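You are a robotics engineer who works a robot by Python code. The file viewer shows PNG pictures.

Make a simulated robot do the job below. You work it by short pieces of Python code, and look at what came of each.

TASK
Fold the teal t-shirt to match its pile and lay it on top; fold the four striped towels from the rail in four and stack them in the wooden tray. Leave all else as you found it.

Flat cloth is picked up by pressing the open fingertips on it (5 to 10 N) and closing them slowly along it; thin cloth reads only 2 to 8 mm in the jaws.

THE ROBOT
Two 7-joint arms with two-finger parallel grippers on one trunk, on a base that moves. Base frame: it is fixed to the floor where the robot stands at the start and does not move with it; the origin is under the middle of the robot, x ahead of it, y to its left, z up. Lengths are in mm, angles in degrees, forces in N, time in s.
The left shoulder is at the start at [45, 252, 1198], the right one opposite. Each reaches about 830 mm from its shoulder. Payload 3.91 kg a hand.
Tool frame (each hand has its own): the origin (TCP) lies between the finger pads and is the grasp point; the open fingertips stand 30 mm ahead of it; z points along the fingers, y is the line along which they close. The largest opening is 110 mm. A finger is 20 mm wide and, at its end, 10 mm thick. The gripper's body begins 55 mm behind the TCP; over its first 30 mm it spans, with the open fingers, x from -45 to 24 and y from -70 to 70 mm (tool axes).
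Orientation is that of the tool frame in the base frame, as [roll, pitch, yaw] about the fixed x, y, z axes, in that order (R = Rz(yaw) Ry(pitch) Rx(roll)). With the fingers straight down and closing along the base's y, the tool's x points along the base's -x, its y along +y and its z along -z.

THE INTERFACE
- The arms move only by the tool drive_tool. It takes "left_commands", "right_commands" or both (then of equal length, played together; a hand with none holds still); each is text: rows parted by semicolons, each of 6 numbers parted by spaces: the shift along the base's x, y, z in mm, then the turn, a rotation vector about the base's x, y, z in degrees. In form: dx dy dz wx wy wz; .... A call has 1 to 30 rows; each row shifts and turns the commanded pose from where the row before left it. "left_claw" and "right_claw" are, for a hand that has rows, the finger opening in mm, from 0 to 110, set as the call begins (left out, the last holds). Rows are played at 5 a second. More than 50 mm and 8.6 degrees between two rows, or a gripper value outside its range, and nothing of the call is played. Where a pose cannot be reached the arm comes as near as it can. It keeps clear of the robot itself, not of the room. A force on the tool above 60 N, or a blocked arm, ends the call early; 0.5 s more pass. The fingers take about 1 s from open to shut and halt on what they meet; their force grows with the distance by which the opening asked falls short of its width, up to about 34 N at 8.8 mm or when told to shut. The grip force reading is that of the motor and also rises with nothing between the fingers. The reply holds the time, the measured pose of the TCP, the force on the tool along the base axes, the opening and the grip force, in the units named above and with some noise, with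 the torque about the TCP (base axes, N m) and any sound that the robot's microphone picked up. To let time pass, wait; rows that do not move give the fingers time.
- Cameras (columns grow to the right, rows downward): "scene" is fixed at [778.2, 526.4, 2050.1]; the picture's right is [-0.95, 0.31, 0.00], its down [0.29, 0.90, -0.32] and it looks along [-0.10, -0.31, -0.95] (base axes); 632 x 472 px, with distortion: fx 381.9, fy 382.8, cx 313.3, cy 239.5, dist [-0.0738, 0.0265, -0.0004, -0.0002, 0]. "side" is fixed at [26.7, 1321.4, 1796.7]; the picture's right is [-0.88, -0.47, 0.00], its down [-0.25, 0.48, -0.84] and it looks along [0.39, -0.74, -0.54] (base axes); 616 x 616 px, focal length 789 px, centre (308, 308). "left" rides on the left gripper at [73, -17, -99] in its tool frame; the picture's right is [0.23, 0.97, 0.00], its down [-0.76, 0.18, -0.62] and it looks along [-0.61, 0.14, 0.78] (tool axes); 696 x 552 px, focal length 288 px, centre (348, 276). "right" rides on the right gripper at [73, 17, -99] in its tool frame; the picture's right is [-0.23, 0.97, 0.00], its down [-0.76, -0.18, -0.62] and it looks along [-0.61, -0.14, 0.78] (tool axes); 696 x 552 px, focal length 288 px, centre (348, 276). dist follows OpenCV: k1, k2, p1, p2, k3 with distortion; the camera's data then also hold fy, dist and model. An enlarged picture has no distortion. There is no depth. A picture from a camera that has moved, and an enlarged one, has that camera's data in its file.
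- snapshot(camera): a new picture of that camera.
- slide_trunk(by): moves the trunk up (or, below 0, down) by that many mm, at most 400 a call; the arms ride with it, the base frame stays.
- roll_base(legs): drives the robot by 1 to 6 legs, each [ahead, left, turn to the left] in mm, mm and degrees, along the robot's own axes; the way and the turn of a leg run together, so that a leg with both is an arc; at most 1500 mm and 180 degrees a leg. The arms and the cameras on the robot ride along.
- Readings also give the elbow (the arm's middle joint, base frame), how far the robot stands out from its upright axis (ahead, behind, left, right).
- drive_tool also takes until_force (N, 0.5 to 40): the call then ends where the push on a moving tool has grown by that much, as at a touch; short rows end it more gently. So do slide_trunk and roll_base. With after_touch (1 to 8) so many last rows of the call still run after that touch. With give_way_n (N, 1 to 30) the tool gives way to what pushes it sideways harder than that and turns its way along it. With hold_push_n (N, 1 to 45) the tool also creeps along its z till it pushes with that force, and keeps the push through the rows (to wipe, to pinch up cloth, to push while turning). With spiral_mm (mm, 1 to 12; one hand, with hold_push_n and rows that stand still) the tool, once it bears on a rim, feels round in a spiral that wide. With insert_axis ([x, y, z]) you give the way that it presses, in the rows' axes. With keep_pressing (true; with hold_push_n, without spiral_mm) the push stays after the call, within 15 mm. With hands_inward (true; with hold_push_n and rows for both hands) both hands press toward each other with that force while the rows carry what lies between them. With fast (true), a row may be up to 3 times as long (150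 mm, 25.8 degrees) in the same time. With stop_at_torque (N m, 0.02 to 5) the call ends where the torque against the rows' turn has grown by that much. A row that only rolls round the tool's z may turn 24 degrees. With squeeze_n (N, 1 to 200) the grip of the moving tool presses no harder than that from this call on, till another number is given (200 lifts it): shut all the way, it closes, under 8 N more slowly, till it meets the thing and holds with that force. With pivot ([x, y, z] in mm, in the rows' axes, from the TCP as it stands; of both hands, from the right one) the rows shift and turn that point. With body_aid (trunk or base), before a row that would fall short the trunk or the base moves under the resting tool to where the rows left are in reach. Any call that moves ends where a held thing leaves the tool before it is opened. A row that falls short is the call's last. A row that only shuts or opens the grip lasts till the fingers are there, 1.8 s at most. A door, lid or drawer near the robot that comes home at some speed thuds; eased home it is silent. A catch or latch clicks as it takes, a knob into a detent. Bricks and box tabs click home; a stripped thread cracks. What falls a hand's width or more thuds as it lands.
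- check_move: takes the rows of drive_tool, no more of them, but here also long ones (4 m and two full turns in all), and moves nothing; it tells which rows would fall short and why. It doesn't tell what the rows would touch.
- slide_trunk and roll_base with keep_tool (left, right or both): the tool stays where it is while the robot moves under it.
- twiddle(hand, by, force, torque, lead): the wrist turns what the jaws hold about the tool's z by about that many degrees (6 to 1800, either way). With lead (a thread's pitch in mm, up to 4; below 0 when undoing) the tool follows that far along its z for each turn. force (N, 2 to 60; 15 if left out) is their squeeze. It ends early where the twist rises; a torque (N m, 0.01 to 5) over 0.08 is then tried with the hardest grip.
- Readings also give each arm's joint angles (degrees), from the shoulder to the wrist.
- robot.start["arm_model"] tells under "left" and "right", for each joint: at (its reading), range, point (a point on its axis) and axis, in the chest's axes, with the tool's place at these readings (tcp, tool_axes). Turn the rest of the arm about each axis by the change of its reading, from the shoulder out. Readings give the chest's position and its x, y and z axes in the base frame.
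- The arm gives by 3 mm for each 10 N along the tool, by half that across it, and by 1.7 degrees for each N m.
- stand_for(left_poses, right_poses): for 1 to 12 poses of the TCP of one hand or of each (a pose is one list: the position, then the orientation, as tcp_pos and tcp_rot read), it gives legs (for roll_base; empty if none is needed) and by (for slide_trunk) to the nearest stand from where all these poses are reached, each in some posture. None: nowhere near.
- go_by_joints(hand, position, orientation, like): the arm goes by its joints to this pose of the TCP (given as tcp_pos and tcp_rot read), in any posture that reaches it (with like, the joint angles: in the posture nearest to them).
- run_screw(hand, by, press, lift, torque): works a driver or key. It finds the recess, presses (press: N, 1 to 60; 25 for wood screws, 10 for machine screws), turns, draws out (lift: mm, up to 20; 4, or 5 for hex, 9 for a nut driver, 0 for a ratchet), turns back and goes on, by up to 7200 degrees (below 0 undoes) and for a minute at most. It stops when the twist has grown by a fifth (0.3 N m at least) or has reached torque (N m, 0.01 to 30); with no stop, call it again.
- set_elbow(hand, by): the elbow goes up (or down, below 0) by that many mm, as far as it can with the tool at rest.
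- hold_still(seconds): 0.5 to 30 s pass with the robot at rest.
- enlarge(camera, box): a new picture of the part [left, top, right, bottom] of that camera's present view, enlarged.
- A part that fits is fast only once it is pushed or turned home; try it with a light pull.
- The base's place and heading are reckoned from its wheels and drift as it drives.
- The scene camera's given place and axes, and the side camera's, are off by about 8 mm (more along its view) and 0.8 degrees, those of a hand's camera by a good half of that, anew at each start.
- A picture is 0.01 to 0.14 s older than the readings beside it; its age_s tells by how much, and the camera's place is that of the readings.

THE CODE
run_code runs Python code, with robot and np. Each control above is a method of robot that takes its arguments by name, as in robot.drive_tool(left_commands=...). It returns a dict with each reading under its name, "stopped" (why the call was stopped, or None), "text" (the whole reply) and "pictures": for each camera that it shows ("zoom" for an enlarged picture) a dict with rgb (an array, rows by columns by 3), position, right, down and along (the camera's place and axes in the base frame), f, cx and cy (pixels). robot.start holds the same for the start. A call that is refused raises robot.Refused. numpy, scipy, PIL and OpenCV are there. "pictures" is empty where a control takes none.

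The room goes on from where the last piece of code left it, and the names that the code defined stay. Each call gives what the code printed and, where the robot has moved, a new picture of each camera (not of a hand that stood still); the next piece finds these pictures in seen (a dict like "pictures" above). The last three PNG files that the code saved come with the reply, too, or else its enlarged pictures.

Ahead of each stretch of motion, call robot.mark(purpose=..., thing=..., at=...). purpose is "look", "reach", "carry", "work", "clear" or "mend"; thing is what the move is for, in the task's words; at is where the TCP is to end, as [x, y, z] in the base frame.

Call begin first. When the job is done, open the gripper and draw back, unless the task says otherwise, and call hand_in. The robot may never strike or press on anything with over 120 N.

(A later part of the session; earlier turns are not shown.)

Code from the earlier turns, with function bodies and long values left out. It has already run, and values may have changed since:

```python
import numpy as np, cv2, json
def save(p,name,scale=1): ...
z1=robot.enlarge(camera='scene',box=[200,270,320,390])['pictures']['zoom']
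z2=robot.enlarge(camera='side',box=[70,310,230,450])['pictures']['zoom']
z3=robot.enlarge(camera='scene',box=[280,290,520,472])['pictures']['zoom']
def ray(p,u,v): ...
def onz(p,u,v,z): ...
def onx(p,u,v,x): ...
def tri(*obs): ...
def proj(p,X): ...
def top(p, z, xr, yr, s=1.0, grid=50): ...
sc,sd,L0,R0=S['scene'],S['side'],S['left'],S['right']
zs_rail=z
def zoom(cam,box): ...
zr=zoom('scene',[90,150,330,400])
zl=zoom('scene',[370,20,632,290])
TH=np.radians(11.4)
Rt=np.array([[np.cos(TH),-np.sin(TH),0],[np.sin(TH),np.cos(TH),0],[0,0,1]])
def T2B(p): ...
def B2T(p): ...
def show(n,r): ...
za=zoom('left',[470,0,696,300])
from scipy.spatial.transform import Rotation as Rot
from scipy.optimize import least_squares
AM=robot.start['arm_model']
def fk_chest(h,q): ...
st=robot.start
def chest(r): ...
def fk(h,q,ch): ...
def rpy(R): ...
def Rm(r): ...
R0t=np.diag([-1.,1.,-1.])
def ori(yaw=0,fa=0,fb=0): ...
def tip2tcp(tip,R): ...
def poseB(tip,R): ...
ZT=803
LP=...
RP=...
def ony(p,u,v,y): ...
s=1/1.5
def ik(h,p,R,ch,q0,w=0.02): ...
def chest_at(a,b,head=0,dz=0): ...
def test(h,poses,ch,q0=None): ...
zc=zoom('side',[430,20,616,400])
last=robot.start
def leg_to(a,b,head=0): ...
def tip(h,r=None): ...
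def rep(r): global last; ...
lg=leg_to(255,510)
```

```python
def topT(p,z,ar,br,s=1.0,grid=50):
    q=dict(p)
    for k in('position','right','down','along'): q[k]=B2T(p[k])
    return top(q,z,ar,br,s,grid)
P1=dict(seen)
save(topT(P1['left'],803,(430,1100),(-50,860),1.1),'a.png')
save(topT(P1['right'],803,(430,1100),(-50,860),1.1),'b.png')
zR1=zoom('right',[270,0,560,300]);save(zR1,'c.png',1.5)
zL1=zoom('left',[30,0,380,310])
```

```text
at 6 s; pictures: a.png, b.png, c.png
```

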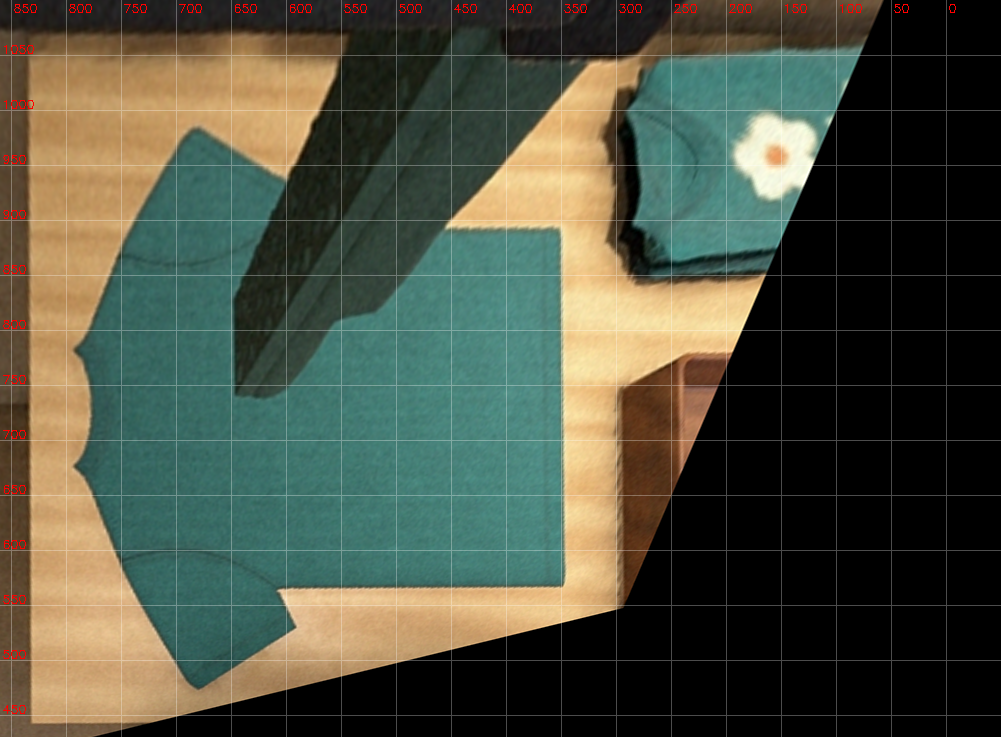

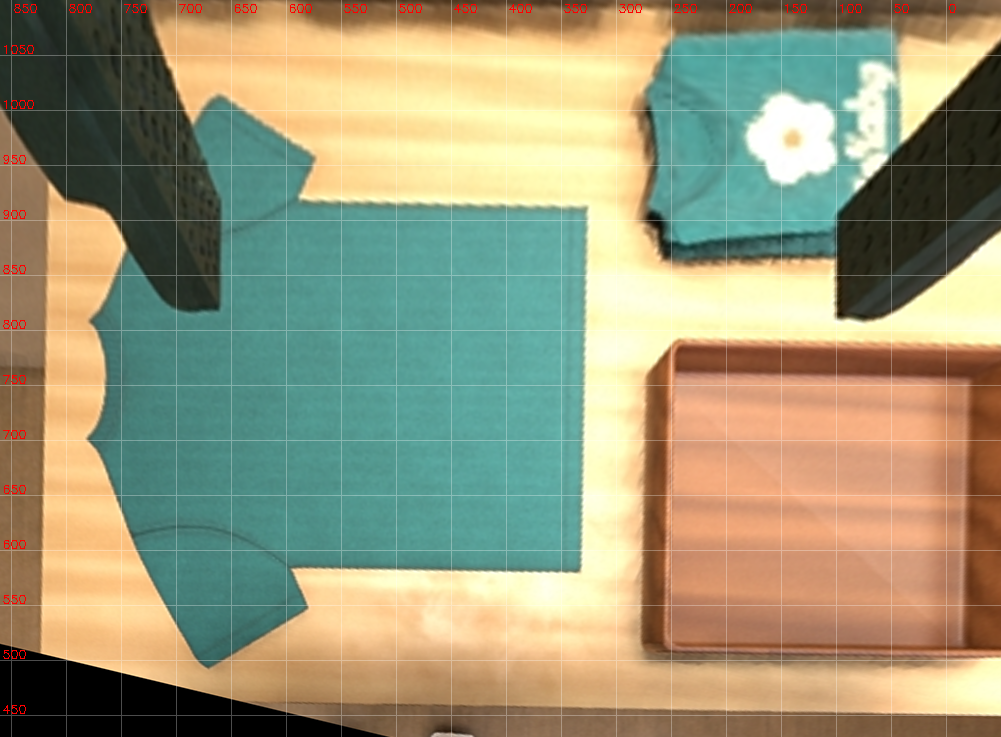

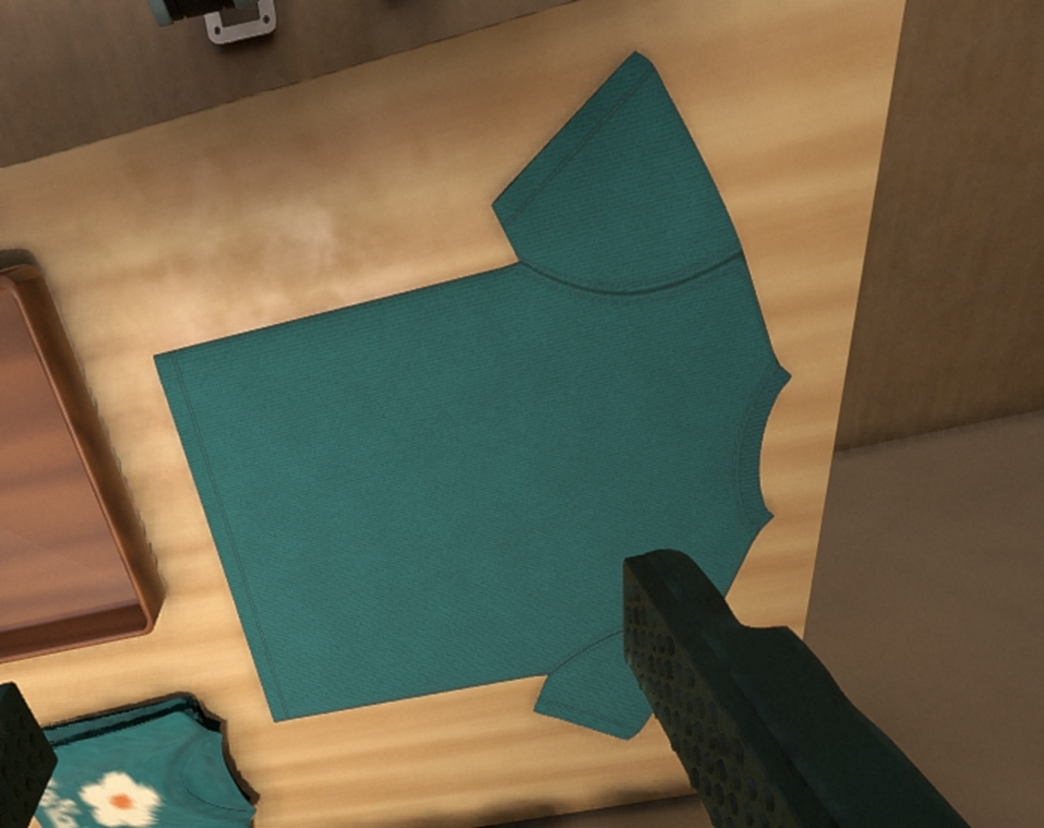

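```python
save(zL1,'a.png',1.5)
zf1=zoom('side',[100,440,200,560]);save(zf1,'b.png')
zf2=zoom('side',[240,200,340,310]);save(zf2,'c.png')
for h,p in (('left',P1['left']),('right',P1['right'])):
    t,R=tip(h)
    for sx in(-10,10):
        for sy in(-55,55):
            X=T2B(t+R@[sx,sy,0])
            print(h,sx,sy,'own',proj(p,X).round(1),'side zoom',proj(zf1 if h=='left' else zf2,X).round(0))
```

```text
left -10 -55 own [237.  230.7] side zoom [493.  28.]
left -10 55 own [438.5 269.7] side zoom [233. 456.]
left 10 -55 own [236.7 193.9] side zoom [590.  47.]
left 10 55 own [454.5 239.9] side zoom [342. 481.]
right -10 -55 own [254.6 269.4] side zoom [299. 259.]
right -10 55 own [455.9 230.2] side zoom [141. 493.]
right 10 -55 own [238.3 239.4] side zoom [381. 271.]
right 10 55 own [455.9 193.3] side zoom [229. 507.]
at 6 s; pictures: a.png, b.png, c.png
```

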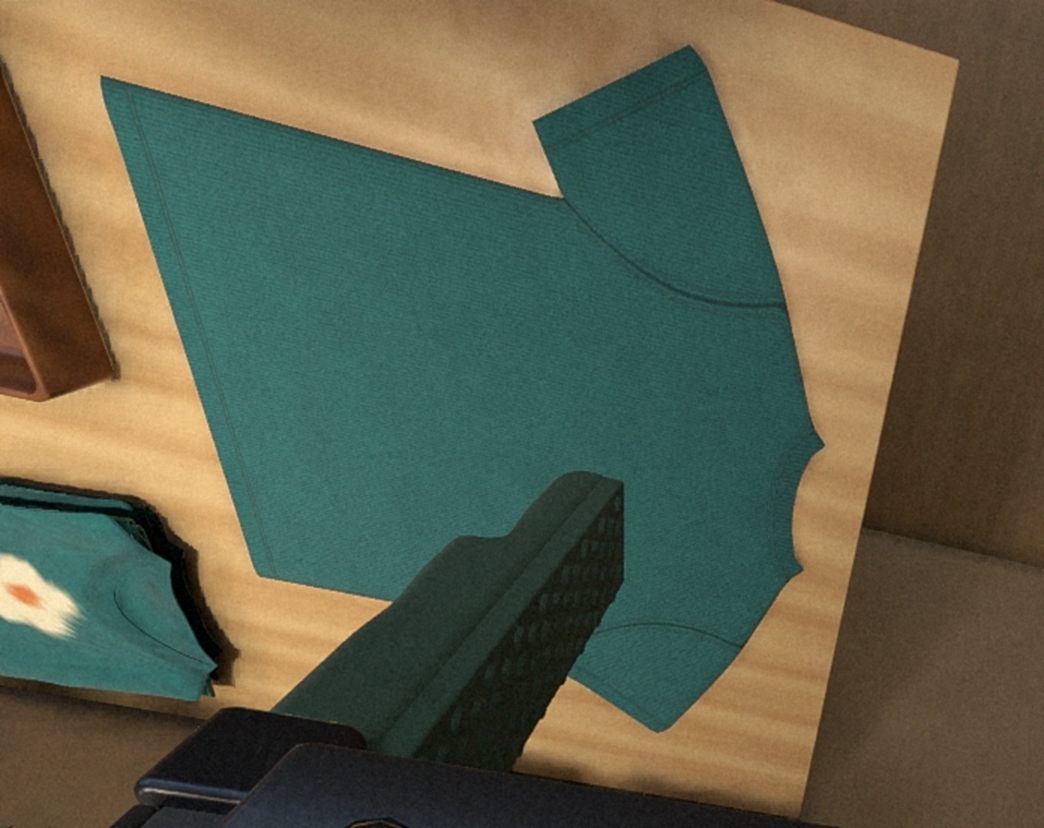

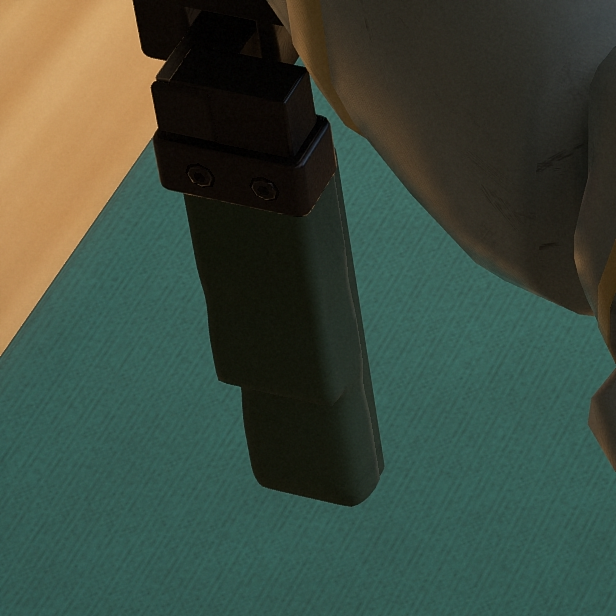

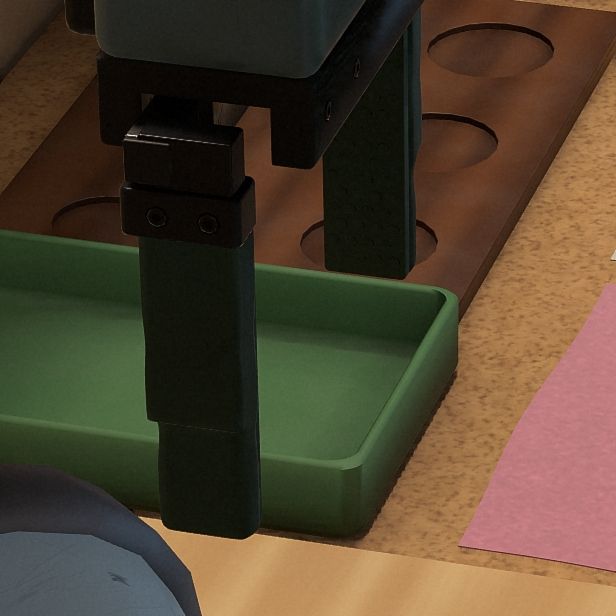

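```python
def adj(p,e,base=None):
    """e: camera-frame correction [rot(3) deg, trans(3) mm]; base: [dx,dy,dyaw,px,py] world shift of the robot's frame"""
    C=np.stack([p['right'],p['down'],p['along']],1).astype(float)
    q=dict(p);pos=np.array(p['position'],float)+C@e[3:6]
    C=C@Rot.from_rotvec(np.radians(e[:3])).as_matrix()
    if base is not None:
        Rz=Rot.from_euler('z',base[2],degrees=True).as_matrix();c=np.array([base[3],base[4],0])
        pos=Rz@(pos-c)+c+[base[0],base[1],0];C=Rz@C
    q['position']=pos;q['right'],q['down'],q['along']=C.T
    return q
k=1/1.5;k3=1/1.3
OBS=[]  # (cam, stand, pic, name, u, v, sigma)
def add(cam,stand,pic,sig,d,sc_=1):
    for n,(u,v) in d.items(): OBS.append((cam,stand,pic,n,u*sc_,v*sc_,sig))
add('scene',None,z3,1.2,{'hemN':(282,66),'hemF':(57,197),'pitN':(400,252),'cuffN':(416,226),'shN':(453,382),'neckN':(414,458),'pitF':(163,404),'cuffF':(130,408),'tabNL':(595,378)})
add('scene',None,sc,0.8,{'tabNR':(331,163)})
add('scene',None,z1,2,{'flower':(325,219),'colN':(459,324),'colF':(351,396)})
add('scene',None,zr,2,{'blueLL':(477,362),'greenLL':(594,609),'brk':(203,101)},k)
add('side',None,sd,0.9,{'hemN':(306,479),'tabNR':(428,317),'tabFR':(175,280),'pitF':(59,554),'cuffF':(44,541),'cuffN':(284,600)})
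add('side',None,z2,2.5,{'flower':(317,286),'colN':(316,461),'colF':(127,433),'hemF':(249,557)})
add('side',None,zs_rail,1.5,{'blueLL':(280,303),'greenLL':(157,436),'brk':(291,45)})
add('left',1,zL1,1.5,{'hemN':(101,76),'hemF':(257,575),'pitN':(564,199),'cuffN':(533,122),'shN':(785,306),'neckN':(825,444),'neckF':(803,570),'tabNL':(959,61),'flower':(26,594),'shF':(742,647)},k)
add('right',1,zR1,1.5,{'hemN':(153,355),'hemF':(275,721),'pitN':(520,262),'cuffN':(492,205),'shN':(741,254),'neckN':(791,376),'neckF':(773,516),'pitF':(547,675),'cuffF':(534,711),'flower':(123,802)},k)
add('left',0,za,1.3,{'hemN':(159,505),'pitN':(437,511),'cuffN':(433,474),'shN':(574,540),'neckN':(572,613),'tabNL':(752,383)},k3)
add('left',0,L0,0.8,{'hemF':(373.5,312.5),'tabNR':(96,145)})
add('right',0,R0,0.8,{'hemN':(591,150),'hemF':(583,264),'tabNR':(316,204)})
# fingertips: known points of stand 1
KN=[]
def kn(cam,pic,h,loc,u,v,sig,own):
    t,R=tip(h);KN.append((cam,pic,T2B(t+R@np.array(loc,float)),u,v,sig,own))
for loc,uv in {(10,-55,0):(243,181),(-10,-55,0):(243,217),(10,55,0):(470,231),(-10,55,0):(453,259)}.items(): kn('left',P1['left'],'left',loc,*uv,2.0,True)
for loc,uv in {(10,-55,0):(229,248),(-10,-55,0):(246,277),(10,55,0):(452,203),(-10,55,0):(452,239)}.items(): kn('right',P1['right'],'right',loc,*uv,2.0,True)
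kn('side',zf1,'left',(0,63,0),306,497,12,False)
kn('side',zf2,'right',(0,63,0),205,535,10,False)
kn('side',zf2,'right',(0,-55,0),366,275,10,False)
names=sorted({o[3] for o in OBS});flat=['hemN','hemF','pitN','pitF','cuffN','cuffF','shN','shF','neckN','neckF','tabNL','tabNR','tabFR']
X0=[]
for n in names:
    ob=[(o[2],o[4],o[5]) for o in OBS if o[3]==n]
    X0.append(onz(*ob[0],803) if n in flat else tri(*ob)[0])
cams=['scene','side','left','right']
def unpack(x): return {c:x[6*i:6*i+6] for i,c in enumerate(cams)},x[24:27],x[27],x[28:].reshape(-1,3)
def res(x):
    E,b0,zt,X=unpack(x);r=[]
    for cam,stand,pic,n,u,v,sig in OBS:
        q=adj(pic,E[cam],np.r_[b0,0,0] if stand==0 else None)
        r+=list((proj(q,X[names.index(n)])-[u,v])/sig)
    for cam,pic,P,u,v,sig,own in KN: r+=list((proj(adj(pic,E[cam]),P)-[u,v])/sig)
    for c in cams: r+=list(E[c]/([.6,.6,.6,7,7,10] if c in cams[:2] else [.5,.5,.5,4,4,4]))
    r+=list(b0/[8,8,.5])
    for n in flat: r.append((X[names.index(n)][2]-zt+(2 if n.startswith('tab') else 0))/1.0)
    return np.array(r)
sol=least_squares(res,np.r_[np.zeros(27),803,np.ravel(X0)],loss='soft_l1',f_scale=2)
E,b0,zt,X=unpack(sol.x);print({c:E[c].round(2) for c in cams},b0.round(1),zt,'rms',np.sqrt(np.mean(sol.fun**2)))
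PT={n:B2T(x) for n,x in zip(names,X)}
for n in names: print(n,PT[n].round(0))
print(np.abs(sol.fun).max(), np.round(sol.fun[2*len(OBS):2*len(OBS)+2*len(KN)],1))
```

```text
{'scene': array([ 0.09, -0.27,  0.11, -4.06,  3.78,  4.83]), 'side': array([ -0.28,  -0.23,   0.48,  -1.79,  -5.28, -11.69]), 'left': array([-0.6 , -0.42, -0.05, -4.25,  3.43,  4.87]), 'right': array([ 0.25,  0.5 , -0.75,  2.05, -4.15,  3.13])} [ 3.5  2.6 -0.3] 794.6582418245405 rms 0.570753561568997
blueLL [1013.   10. 1016.]
brk [1100. -254. 1215.]
colF [998. 297. 821.]
colN [898. 291. 821.]
cuffF [953. 584. 795.]
cuffN [543. 584. 795.]
flower [956. 167. 825.]
greenLL [1016.  276. 1010.]
hemF [913. 337. 795.]
hemN [581. 337. 795.]
neckF [802. 788. 795.]
neckN [694. 788. 795.]
pitF [917. 599. 794.]
pitN [579. 600. 795.]
shF [890. 746. 795.]
shN [607. 747. 795.]
tabFR [1093. -238.  793.]
tabNL [457. 827. 792.]
tabNR [ 457. -244.  792.]
3.0225284672572172 [ 0.6 -0.5  0.5  1.1 -0.4 -1.1 -0.7  0.6  0.2 -0.8  0.1 -0.1  0.   0.2
 -0.2  0.7  1.1  0.2 -0.4 -1.  -0.3 -0.5]
at 6 s; pictures: none, as the robot has not moved
```

```python
def fix(p,cam): return adj(p,E[cam])
ZT=794
a=topT(fix(z2,'side'),822,(820,1090),(40,340),2.0,20)
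b=topT(fix(z1,'scene'),822,(820,1090),(40,340),2.0,20)
save(np.hstack([a,b]),'a.png')
zR2=zoom('right',[225,235,335,335])
c=topT(fix(zR2,'right'),822,(820,1090),(40,340),2.0,20)
d=topT(fix(zL1,'left'),822,(820,1090),(40,340),2.0,20)
save(np.hstack([c,d]),'b.png')
save(topT(fix(zR1,'right'),795,(440,1060),(300,840),1.5,20),'c.png')
```

```text
at 6 s; pictures: a.png, b.png, c.png
```

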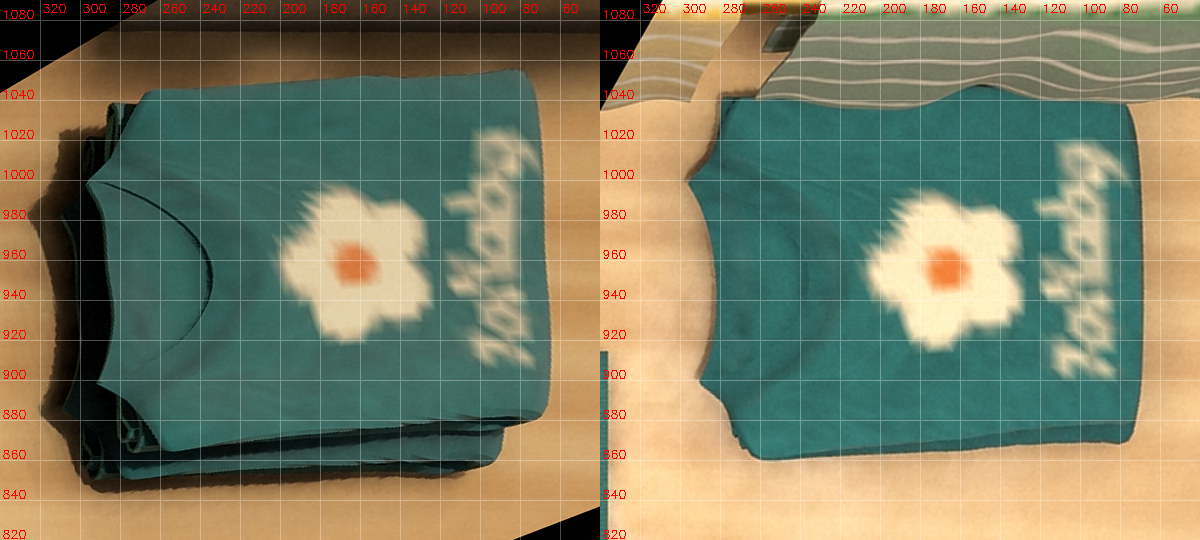

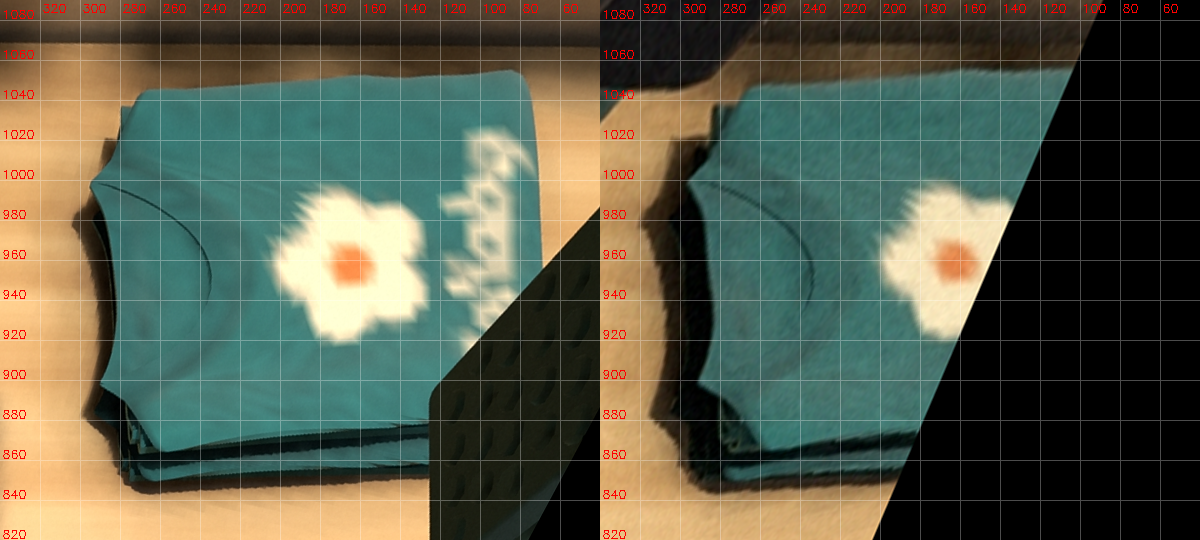

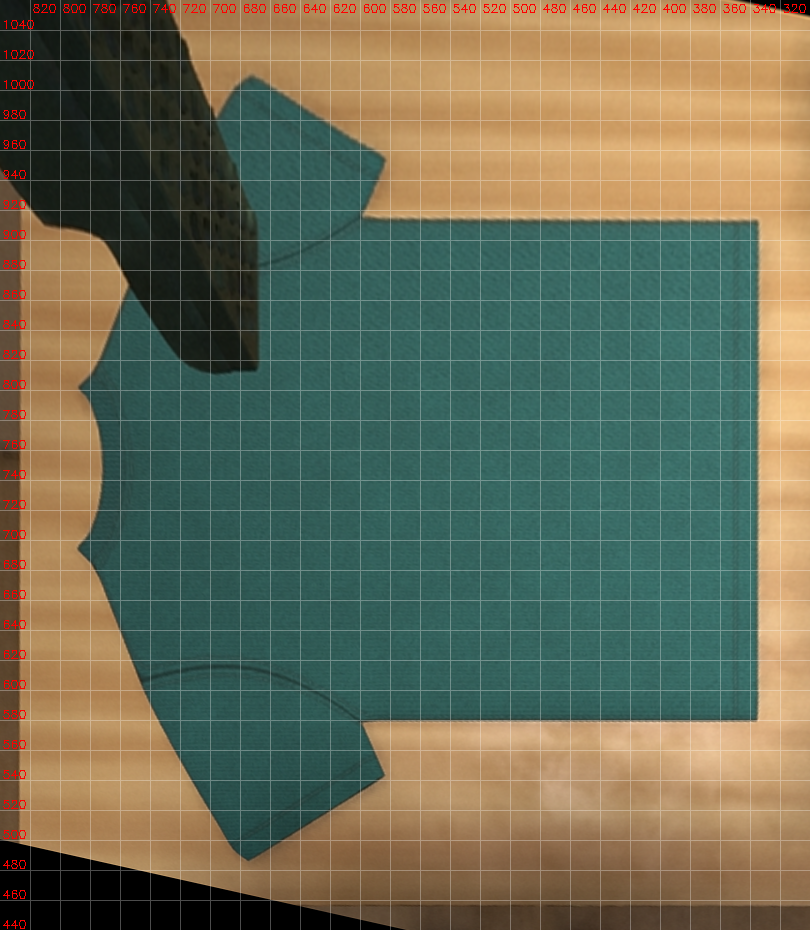

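```python
from scipy.interpolate import CubicSpline, PchipInterpolator
from scipy.spatial.transform import Slerp, RotationSpline
def build(h,wps,ts,n,start=None,ease=True,pch=True):
    p0,Rr0=start if start is not None else tip(h)
    P=np.array([p0]+[np.array(w[0],float) for w in wps]);Rs=Rot.from_matrix([Rr0]+[w[1] for w in wps])
    t=np.r_[0,ts];t=t/t[-1]
    u=np.linspace(0,1,n+1)
    if ease:
        v=np.minimum(1,np.minimum((np.arange(n)+1)/2.5,(n-np.arange(n))/2.5));u=np.r_[0,np.cumsum(v)]/v.sum();u[-1]=1
    f=(PchipInterpolator(t,P) if pch else CubicSpline(t,P,bc_type='natural'))
    pp=f(u);RR=Slerp(t,Rs)(u).as_matrix()
    return pp,RR
def torows(pp,RR):
    tc=T2B(pp-30*RR[:,:,2]);RB=Rt@RR
    d=np.diff(tc,axis=0);w=np.array([Rot.from_matrix(RB[i+1]@RB[i].T).as_rotvec(degrees=True) for i in range(len(d))])
    return np.hstack([d,w])
def fmt(rows): return '; '.join(' '.join('%.2f'%x for x in r) for r in rows)
def plan(L=None,R=None,ts=None,v=45,wmax=8.0,pad=0,ease=True,pch=True,nmin=1):
    W={h:w for h,w in(('left',L),('right',R)) if w is not None}
    if ts is None:
        segs=[]
        for h,w in W.items():
            p0,r0=tip(h);P=[p0]+[np.array(x[0],float) for x in w];Rs=[r0]+[x[1] for x in w]
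            segs.append([max(np.linalg.norm(P[i+1]-P[i])/v,Rot.from_matrix(Rs[i+1]@Rs[i].T).magnitude()*57.3/wmax,1e-2) for i in range(len(w))])
        ts=np.cumsum(np.max(segs,0))
    for n in range(nmin,120):
        rows={h:torows(*build(h,w,ts,n,ease=ease,pch=pch)) for h,w in W.items()}
        if all(np.linalg.norm(r[:,:3],axis=1).max()<=min(v*1.1,49.5) and np.linalg.norm(r[:,3:],axis=1).max()<=min(wmax*1.05,8.5) for r in rows.values()): break
    return {h:np.vstack([r,np.zeros((pad,6))]) for h,r in rows.items()}
def chk(rows):
    n=len(next(iter(rows.values())))
    if n>30:
        rr={}
        for h,r in rows.items():
            out=[]
            for i in range(0,n,2):
                c=r[i:i+2];Rr=Rot.identity()
                for x in c: Rr=Rot.from_rotvec(x[3:],degrees=True)*Rr
                out.append(np.r_[c[:,:3].sum(0),Rr.as_rotvec(degrees=True)])
            rr[h]=np.array(out)
        rows=rr
    t=robot.check_move(**{h+'_commands':fmt(r) for h,r in rows.items()})['text'];print(n,'rows:',t);return t.startswith('every row')
def play(rows,lc=None,rc=None,**kw):
    n=len(next(iter(rows.values())))
    for i in range(0,n,30):
        a={h+'_commands':fmt(r[i:i+30]) for h,r in rows.items()}
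        if lc is not None: a['left_claw']=lc
        if rc is not None: a['right_claw']=rc
        r=robot.drive_tool(**a,**kw)
        if r['stopped']: break
    return rep(r)
def still(n,hands=('left','right')): return {h:np.zeros((n,6)) for h in hands}
def mark(p,t,at): robot.mark(purpose=p,thing=t,at=[round(float(x)) for x in T2B(at)])
rows=plan(L=[([820,700,1010],ori(0,20)),([968,640,ZT+22],ori(0,25))],R=[([770,400,1030],ori(0,12)),([900,366,ZT+22],ori(0,15))])
if chk(rows):
    mark('reach','teal t-shirt',[960,640,ZT+30]);play(rows,40,40)
```

```text
15 rows: left hand would fall short: row 11, 12, 13, 14, 15 (row 11: joint 1, 2 at its end (1 is at the shoulder); short by 19.0 mm and 0.0 degrees; another posture of the arm reaches the last pose; with body_aid the robot looks for a place from which the rows are in reach)
at 6 s; pictures: scene, side
```

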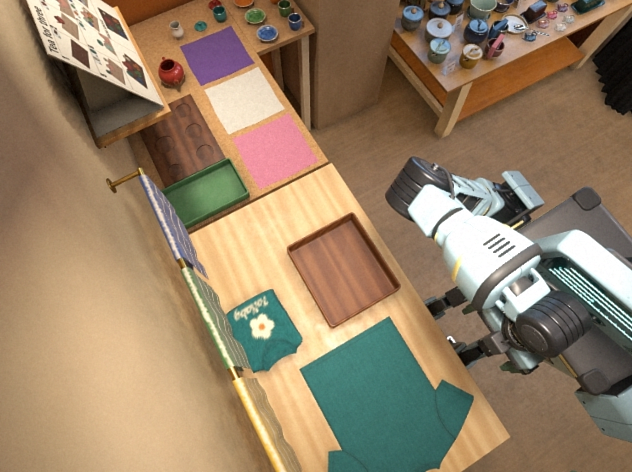

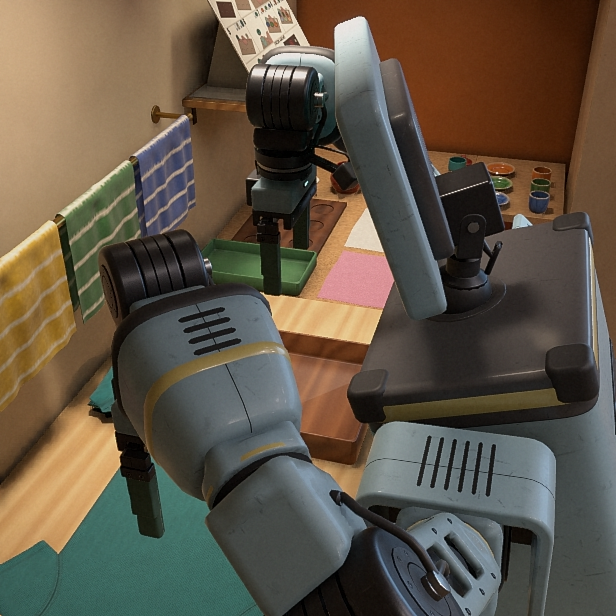

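```python
def ikT(h,tp,R,q0,ch=None,w=0.02):
    return ik(h,T2B(tip2tcp(tp,R)),Rt@R,ch or chest(last),np.array(q0,float),w)
def simj(h,q1):
    q0=np.array(last[h+'_joint angles'])
    for s_ in np.linspace(0,1,9):
        p,R,pts=fk(h,q0+(q1-q0)*s_,chest(last))
        print('  tip',B2T(p+30*R[:,2]).round(0),'wrist',B2T(pts[5]).round(0),'elbow',B2T(pts[3]).round(0))
goals={'left':([760,680,960],ori(0,15)),'right':([740,360,960],ori(0,10))}
QG={}
for h,(tp,R) in goals.items():
    q,e=ikT(h,tp,R,[70,45,-75,100,40,-90,60]);QG[h]=q;print(h,q.round(0),e);simj(h,q)
```

```text
left [  84.   38.  -62.  112.   61. -101.   63.] 0.003002504973610433
  tip [ 555.  824. 1266.] wrist [ 555.  823. 1486.] elbow [ 338. 1024. 1397.]
  tip [ 593.  772. 1281.] wrist [ 560.  904. 1454.] elbow [ 317. 1059. 1343.]
  tip [ 649.  765. 1344.] wrist [ 570.  962. 1402.] elbow [ 313. 1082. 1281.]
  tip [ 721.  817. 1390.] wrist [ 592.  988. 1340.] elbow [ 327. 1091. 1218.]
  tip [ 802.  883. 1363.] wrist [ 624.  980. 1279.] elbow [ 359. 1086. 1161.]
  tip [ 874.  896. 1261.] wrist [ 660.  938. 1229.] elbow [ 403. 1067. 1117.]
  tip [ 899.  833. 1129.] wrist [ 692.  867. 1195.] elbow [ 456. 1035. 1089.]
  tip [ 854.  739. 1018.] wrist [ 708.  777. 1179.] elbow [ 511.  992. 1079.]
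  tip [760. 680. 960.] wrist [ 703.  680. 1173.] elbow [ 561.  940. 1087.]
right [  84.   33.  -62.  111.   64. -105.   67.] 0.003657161318654005
  tip [ 560.  474. 1305.] wrist [ 560.  474. 1525.] elbow [ 549.  186. 1416.]
  tip [ 518.  558. 1312.] wrist [ 597.  460. 1492.] elbow [ 575.  174. 1378.]
  tip [ 514.  615. 1375.] wrist [ 630.  445. 1454.] elbow [ 595.  162. 1336.]
  tip [ 581.  635. 1441.] wrist [ 657.  431. 1412.] elbow [ 608.  150. 1293.]
  tip [ 701.  620. 1448.] wrist [ 679.  417. 1368.] elbow [ 614.  139. 1249.]
  tip [ 818.  578. 1368.] wrist [ 694.  402. 1321.] elbow [ 614.  128. 1205.]
  tip [ 874.  516. 1221.] wrist [ 703.  388. 1273.] elbow [ 607.  116. 1162.]
  tip [ 841.  443. 1065.] wrist [ 705.  374. 1224.] elbow [ 594.  105. 1122.]
  tip [740. 360. 960.] wrist [ 702.  360. 1177.] elbow [ 575.   94. 1084.]
at 6 s; pictures: none, as the robot has not moved
```

```python
mark('reach','teal t-shirt',[960,640,ZT+30])
for h in('left','right'):
    tp,R=goals[h];P=poseB(tp,R)
    try:
        rep(robot.go_by_joints(hand=h,position=[float(x) for x in P[:3]],orientation=[float(x) for x in P[3:]],like=[float(x) for x in QG[h]]))
    except robot.Refused as e: print(h,'refused',e);break
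rows=plan(L=[([900,655,880],ori(0,22)),([968,640,ZT+22],ori(0,25))],R=[([850,364,885],ori(0,13)),([900,366,ZT+22],ori(0,15))])
chk(rows)
```

```text
left refused it found no way there; nothing moved
15 rows: left hand would fall short: row 11, 12, 13, 14, 15 (row 11: joint 1, 2 at its end (1 is at the shoulder); short by 21.0 mm and 1.0 degrees; another posture of the arm reaches the last pose; with body_aid the robot looks for a place from which the rows are in reach)
at 6 s; pictures: scene, side
```

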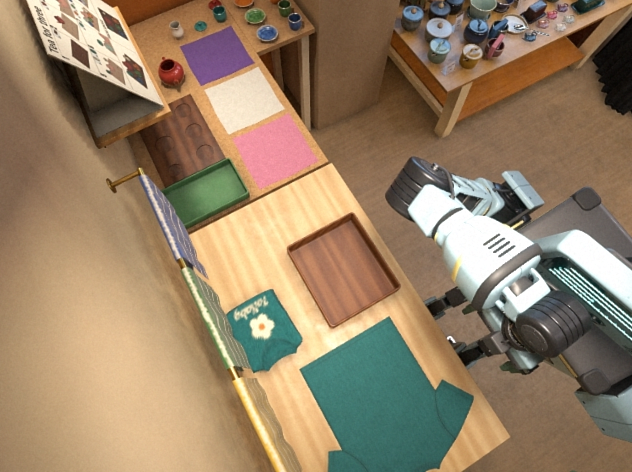

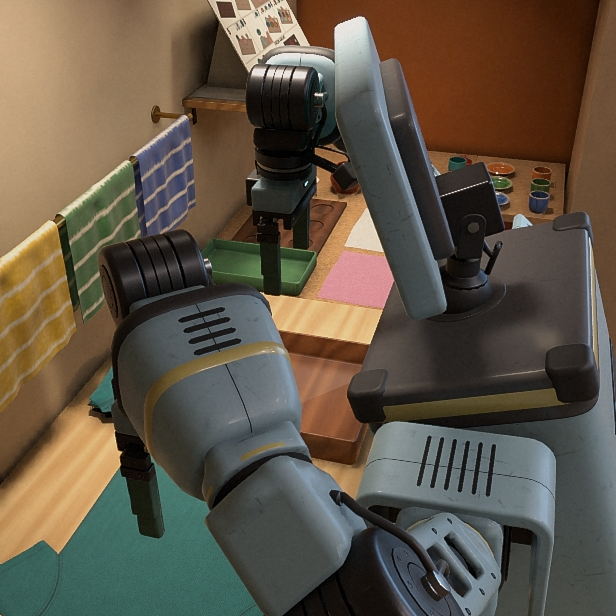

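```python
def dev(h,q1,q0=None):
    q0=np.array(last[h+'_joint angles']) if q0 is None else q0
    P=[];Tp=[]
    for s_ in np.linspace(0,1,17):
        p,R,pts=fk(h,q0+(q1-q0)*s_,chest(last));P.append(B2T(p));Tp.append(B2T(p+30*R[:,2]))
    P=np.array(P);d=P[-1]-P[0];t=np.clip((P-P[0])@d/(d@d),0,1)
    return np.linalg.norm(P-P[0]-t[:,None]*d,axis=1).max(),np.array(Tp)[:,0].max(),P[:,2].min()-min(P[0,2],P[-1,2])
import itertools
for h,bs in(('left',(660,740)),('right',(360,440))):
    out=[]
    for a,b,z,t,q0 in itertools.product((760,860),bs,(920,1020,1120),(25,45,65),([70,45,-75,100,40,-90,60],[40,25,-30,100,0,-60,20])):
        q,e=ikT(h,[a,b,z],ori(0,t),q0)
        if e<1: out.append((round(dev(h,q)[0]),round(dev(h,q)[1]),a,b,z,t,q.round(0)))
    out.sort(key=lambda o:o[0])
    for o in out[:14]: print(h,o)
```

```text
left (127, 809, 760, 740, 920, 65, array([ 59.,  57., -73., 132., -12., -72.,  84.]))
left (127, 801, 760, 740, 1020, 65, array([ 69.,  59., -65., 141.,   6., -81.,  76.]))
left (135, 801, 760, 740, 920, 65, array([ 17.,  24., -18., 132.,  -9., -63.,  33.]))
left (143, 798, 760, 740, 1020, 65, array([ 31.,  25., -17., 141.,   0., -83.,  30.]))
left (147, 795, 760, 740, 1120, 65, array([ 82.,  57., -56., 144.,  26., -90.,  71.]))
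left (150, 811, 760, 660, 920, 65, array([ 22.,  14., -30., 129., -22., -68.,  35.]))
left (152, 883, 860, 740, 920, 65, array([ 65.,  49., -68., 113.,  -3., -62.,  77.]))
left (153, 823, 760, 660, 1020, 65, array([ 73.,  42., -71., 138.,   1., -95.,  76.]))
left (153, 880, 860, 740, 1020, 65, array([ 75.,  51., -64., 121.,  11., -70.,  70.]))
left (156, 830, 760, 660, 920, 65, array([ 63.,  42., -78., 129., -13., -84.,  82.]))
left (156, 812, 760, 660, 1020, 65, array([ 35.,  13., -30., 138., -15., -89.,  29.]))
left (166, 833, 760, 740, 920, 45, array([ 68.,  56., -68., 130.,  22., -78.,  72.]))
left (168, 818, 760, 660, 1120, 65, array([  87.,   39.,  -63.,  140.,   19., -104.,   73.]))
left (170, 878, 860, 740, 1120, 65, array([ 86.,  50., -58., 123.,  25., -79.,  63.]))
right (156, 802, 760, 360, 1020, 65, array([ 36.,  12., -31., 137., -16., -89.,  29.]))
right (156, 786, 760, 360, 1120, 65, array([  87.,   38.,  -64.,  140.,   19., -105.,   73.]))
right (158, 796, 760, 360, 1020, 65, array([ 74.,  40., -72., 137.,   1., -96.,  76.]))
right (164, 815, 760, 360, 920, 65, array([ 22.,  13., -31., 128., -23., -69.,  35.]))
right (177, 808, 760, 360, 920, 65, array([ 64.,  41., -79., 128., -14., -85.,  82.]))
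right (184, 816, 760, 360, 1020, 45, array([  82.,   38.,  -65.,  131.,   32., -101.,   74.]))
right (185, 809, 760, 440, 920, 65, array([ 26.,   4., -41., 121., -34., -73.,  39.]))
right (188, 789, 760, 360, 1120, 65, array([  54.,    7.,  -29.,  140.,   -9., -109.,   26.]))
right (188, 793, 760, 440, 1020, 65, array([  78.,   25.,  -78.,  130.,   -1., -104.,   79.]))
right (188, 795, 760, 440, 1020, 65, array([ 38.,   0., -41., 130., -28., -91.,  31.]))
right (188, 883, 860, 360, 1020, 65, array([ 78.,  37., -69., 118.,   6., -81.,  72.]))
right (189, 782, 760, 440, 1120, 65, array([  91.,   22.,  -70.,  132.,   14., -112.,   76.]))
right (191, 830, 760, 360, 920, 45, array([ 71.,  39., -72., 127.,  17., -90.,  75.]))
right (193, 805, 760, 360, 1120, 45, array([  95.,   35.,  -58.,  130.,   47., -109.,   73.]))
at 6 s; pictures: none, as the robot has not moved
```

```python
goals={'left':([800,720,940],ori(0,52)),'right':([780,360,950],ori(0,55))}
for h,(tp,R) in goals.items():
    q,e=ikT(h,tp,R,[60,38,-60,110,20,-80,55]);QG[h]=q;print(h,q.round(0),e,dev(h,q))
for h in('left','right'):
    tp,R=goals[h];P=poseB(tp,R)
    try:
        rep(robot.go_by_joints(hand=h,position=[float(x) for x in P[:3]],orientation=[float(x) for x in P[3:]],like=[float(x) for x in QG[h]]))
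    except robot.Refused as e: print(h,'refused',e);break
rows=plan(L=[([915,670,880],ori(0,35)),([968,640,ZT+22],ori(0,25))],R=[([860,364,885],ori(0,30)),([900,366,ZT+22],ori(0,15))])
chk(rows)
```

```text
left [ 58.  46. -54. 126.  13. -80.  63.] 0.00241296018770346 (np.float64(174.42924847241264), np.float64(856.1535950316461), np.float64(0.0))
right [ 59.  35. -59. 128.   3. -90.  65.] 0.0034770294823082727 (np.float64(182.85253288960394), np.float64(834.276850541595), np.float64(0.0))
t 11.3 stopped None base [258. 507.] 0.3 chest [ 285.  505. 1206.]
  left tip [799.7 720.1 940.2] z [ 0.79  0.01 -0.61] y [-0.  1.  0.] F [ 0.7 -0.9  0.7] w 110.0 gf 0.2 q [ 56.  45. -51. 125.  12. -80.  60.] el [ 468.  975. 1006.]
  right tip [ 559.7  472.2 1305.7] z [ 0. -0. -1.] y [0.01 1.   0.  ] F [-0.3  0.3 -0.2] w 110.0 gf 0.0 q [150.  17. -76.  97. -46. 107. -88.] el [ 549.  184. 1416.]
t 17.1 stopped None base [258. 507.] 0.3 chest [ 285.  505. 1205.]
  left tip [799.6 719.8 939.9] z [ 0.79  0.   -0.61] y [-0.  1.  0.] F [ 0.6 -0.8  0.8] w 110.0 gf 0.0 q [ 56.  45. -51. 125.  12. -80.  60.] el [ 468.  975. 1006.]
  right tip [780.3 359.4 949.8] z [ 0.82 -0.   -0.57] y [-0.  1. -0.] F [ 0.4 -0.2 -0.9] w 110.0 gf 0.0 q [ 58.  34. -57. 128.   3. -90.  63.] el [495.  85. 981.]
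7 rows: every row is in reach
at 17 s; pictures: scene, right, left, side
```

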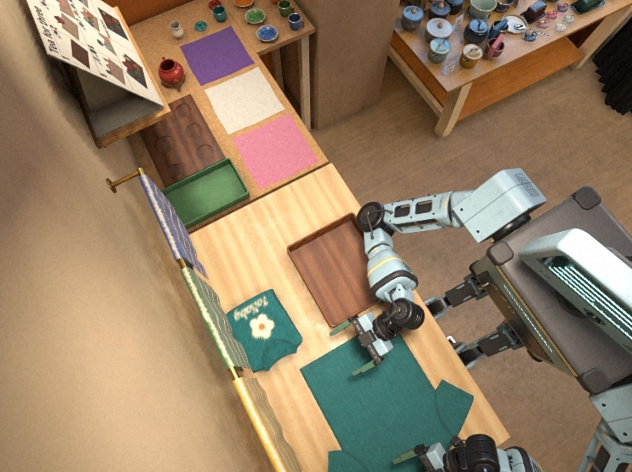

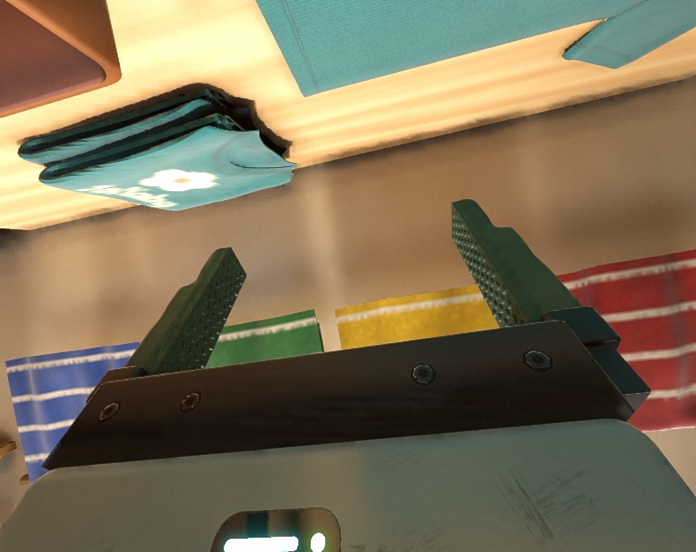

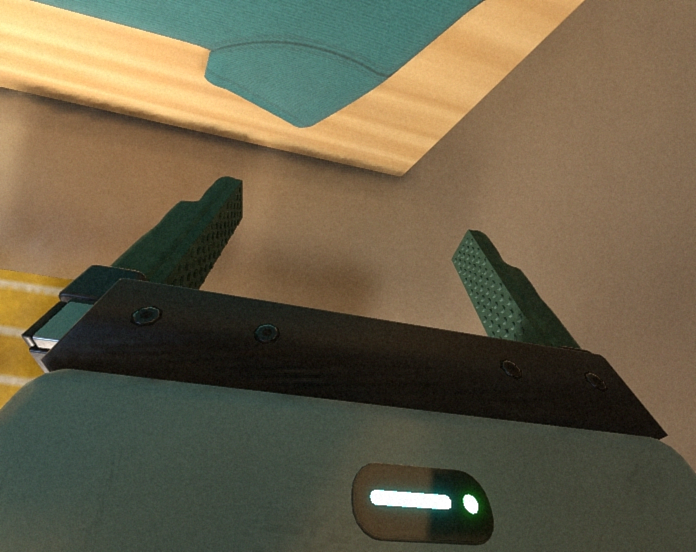

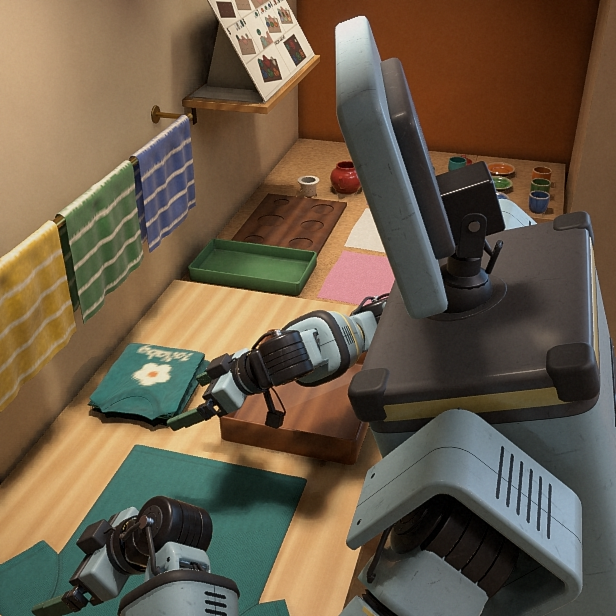

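```python
P2=dict(seen)
def pt(cam,u,v,z,pics=None): return B2T(onz(fix((pics or seen)[cam],cam),u,v,z)).round(1)
print(pt('right',305,96,795),pt('right',563,57,795),pt('left',205,76,795),pt('left',302,127,795),pt('left',210,51,795))
zpile=zoom('right',[0,60,320,240]);save(zpile,'a.png',1.4)
mark('reach','teal t-shirt',[960,640,ZT+30])
r=play(rows,40,40)
```

```text
[916.9 331.4 795. ] [959.4 586.7 795. ] [970.9 564.6 795. ] [1028.9  661.1  795. ] [930.1 582.8 795. ]
t 18.9 stopped None base [258. 507.] 0.3 chest [ 285.  505. 1205.]
  left tip [968.3 639.5 816.7] z [ 0.42 -0.01 -0.91] y [-0.    1.   -0.01] F [-0.2 -0.4  0.4] w 40.0 gf 0.1 q [ 79.   7. -53.  47.  34. -68.  32.] el [ 598.  774. 1041.]
  right tip [899.5 367.2 816.2] z [ 0.26  0.   -0.97] y [0. 1. 0.] F [-0.2  0.1 -0.2] w 39.6 gf 0.2 q [ 74.  13. -52.  64.  38. -83.  37.] el [ 582.  201. 1020.]
  > left joints allow a turn about the tool's z of: [210.0, -170.0]
  > right joints allow a turn about the tool's z of: [170.0, -220.0]
at 19 s; pictures: scene, right, left, side, a.png
```

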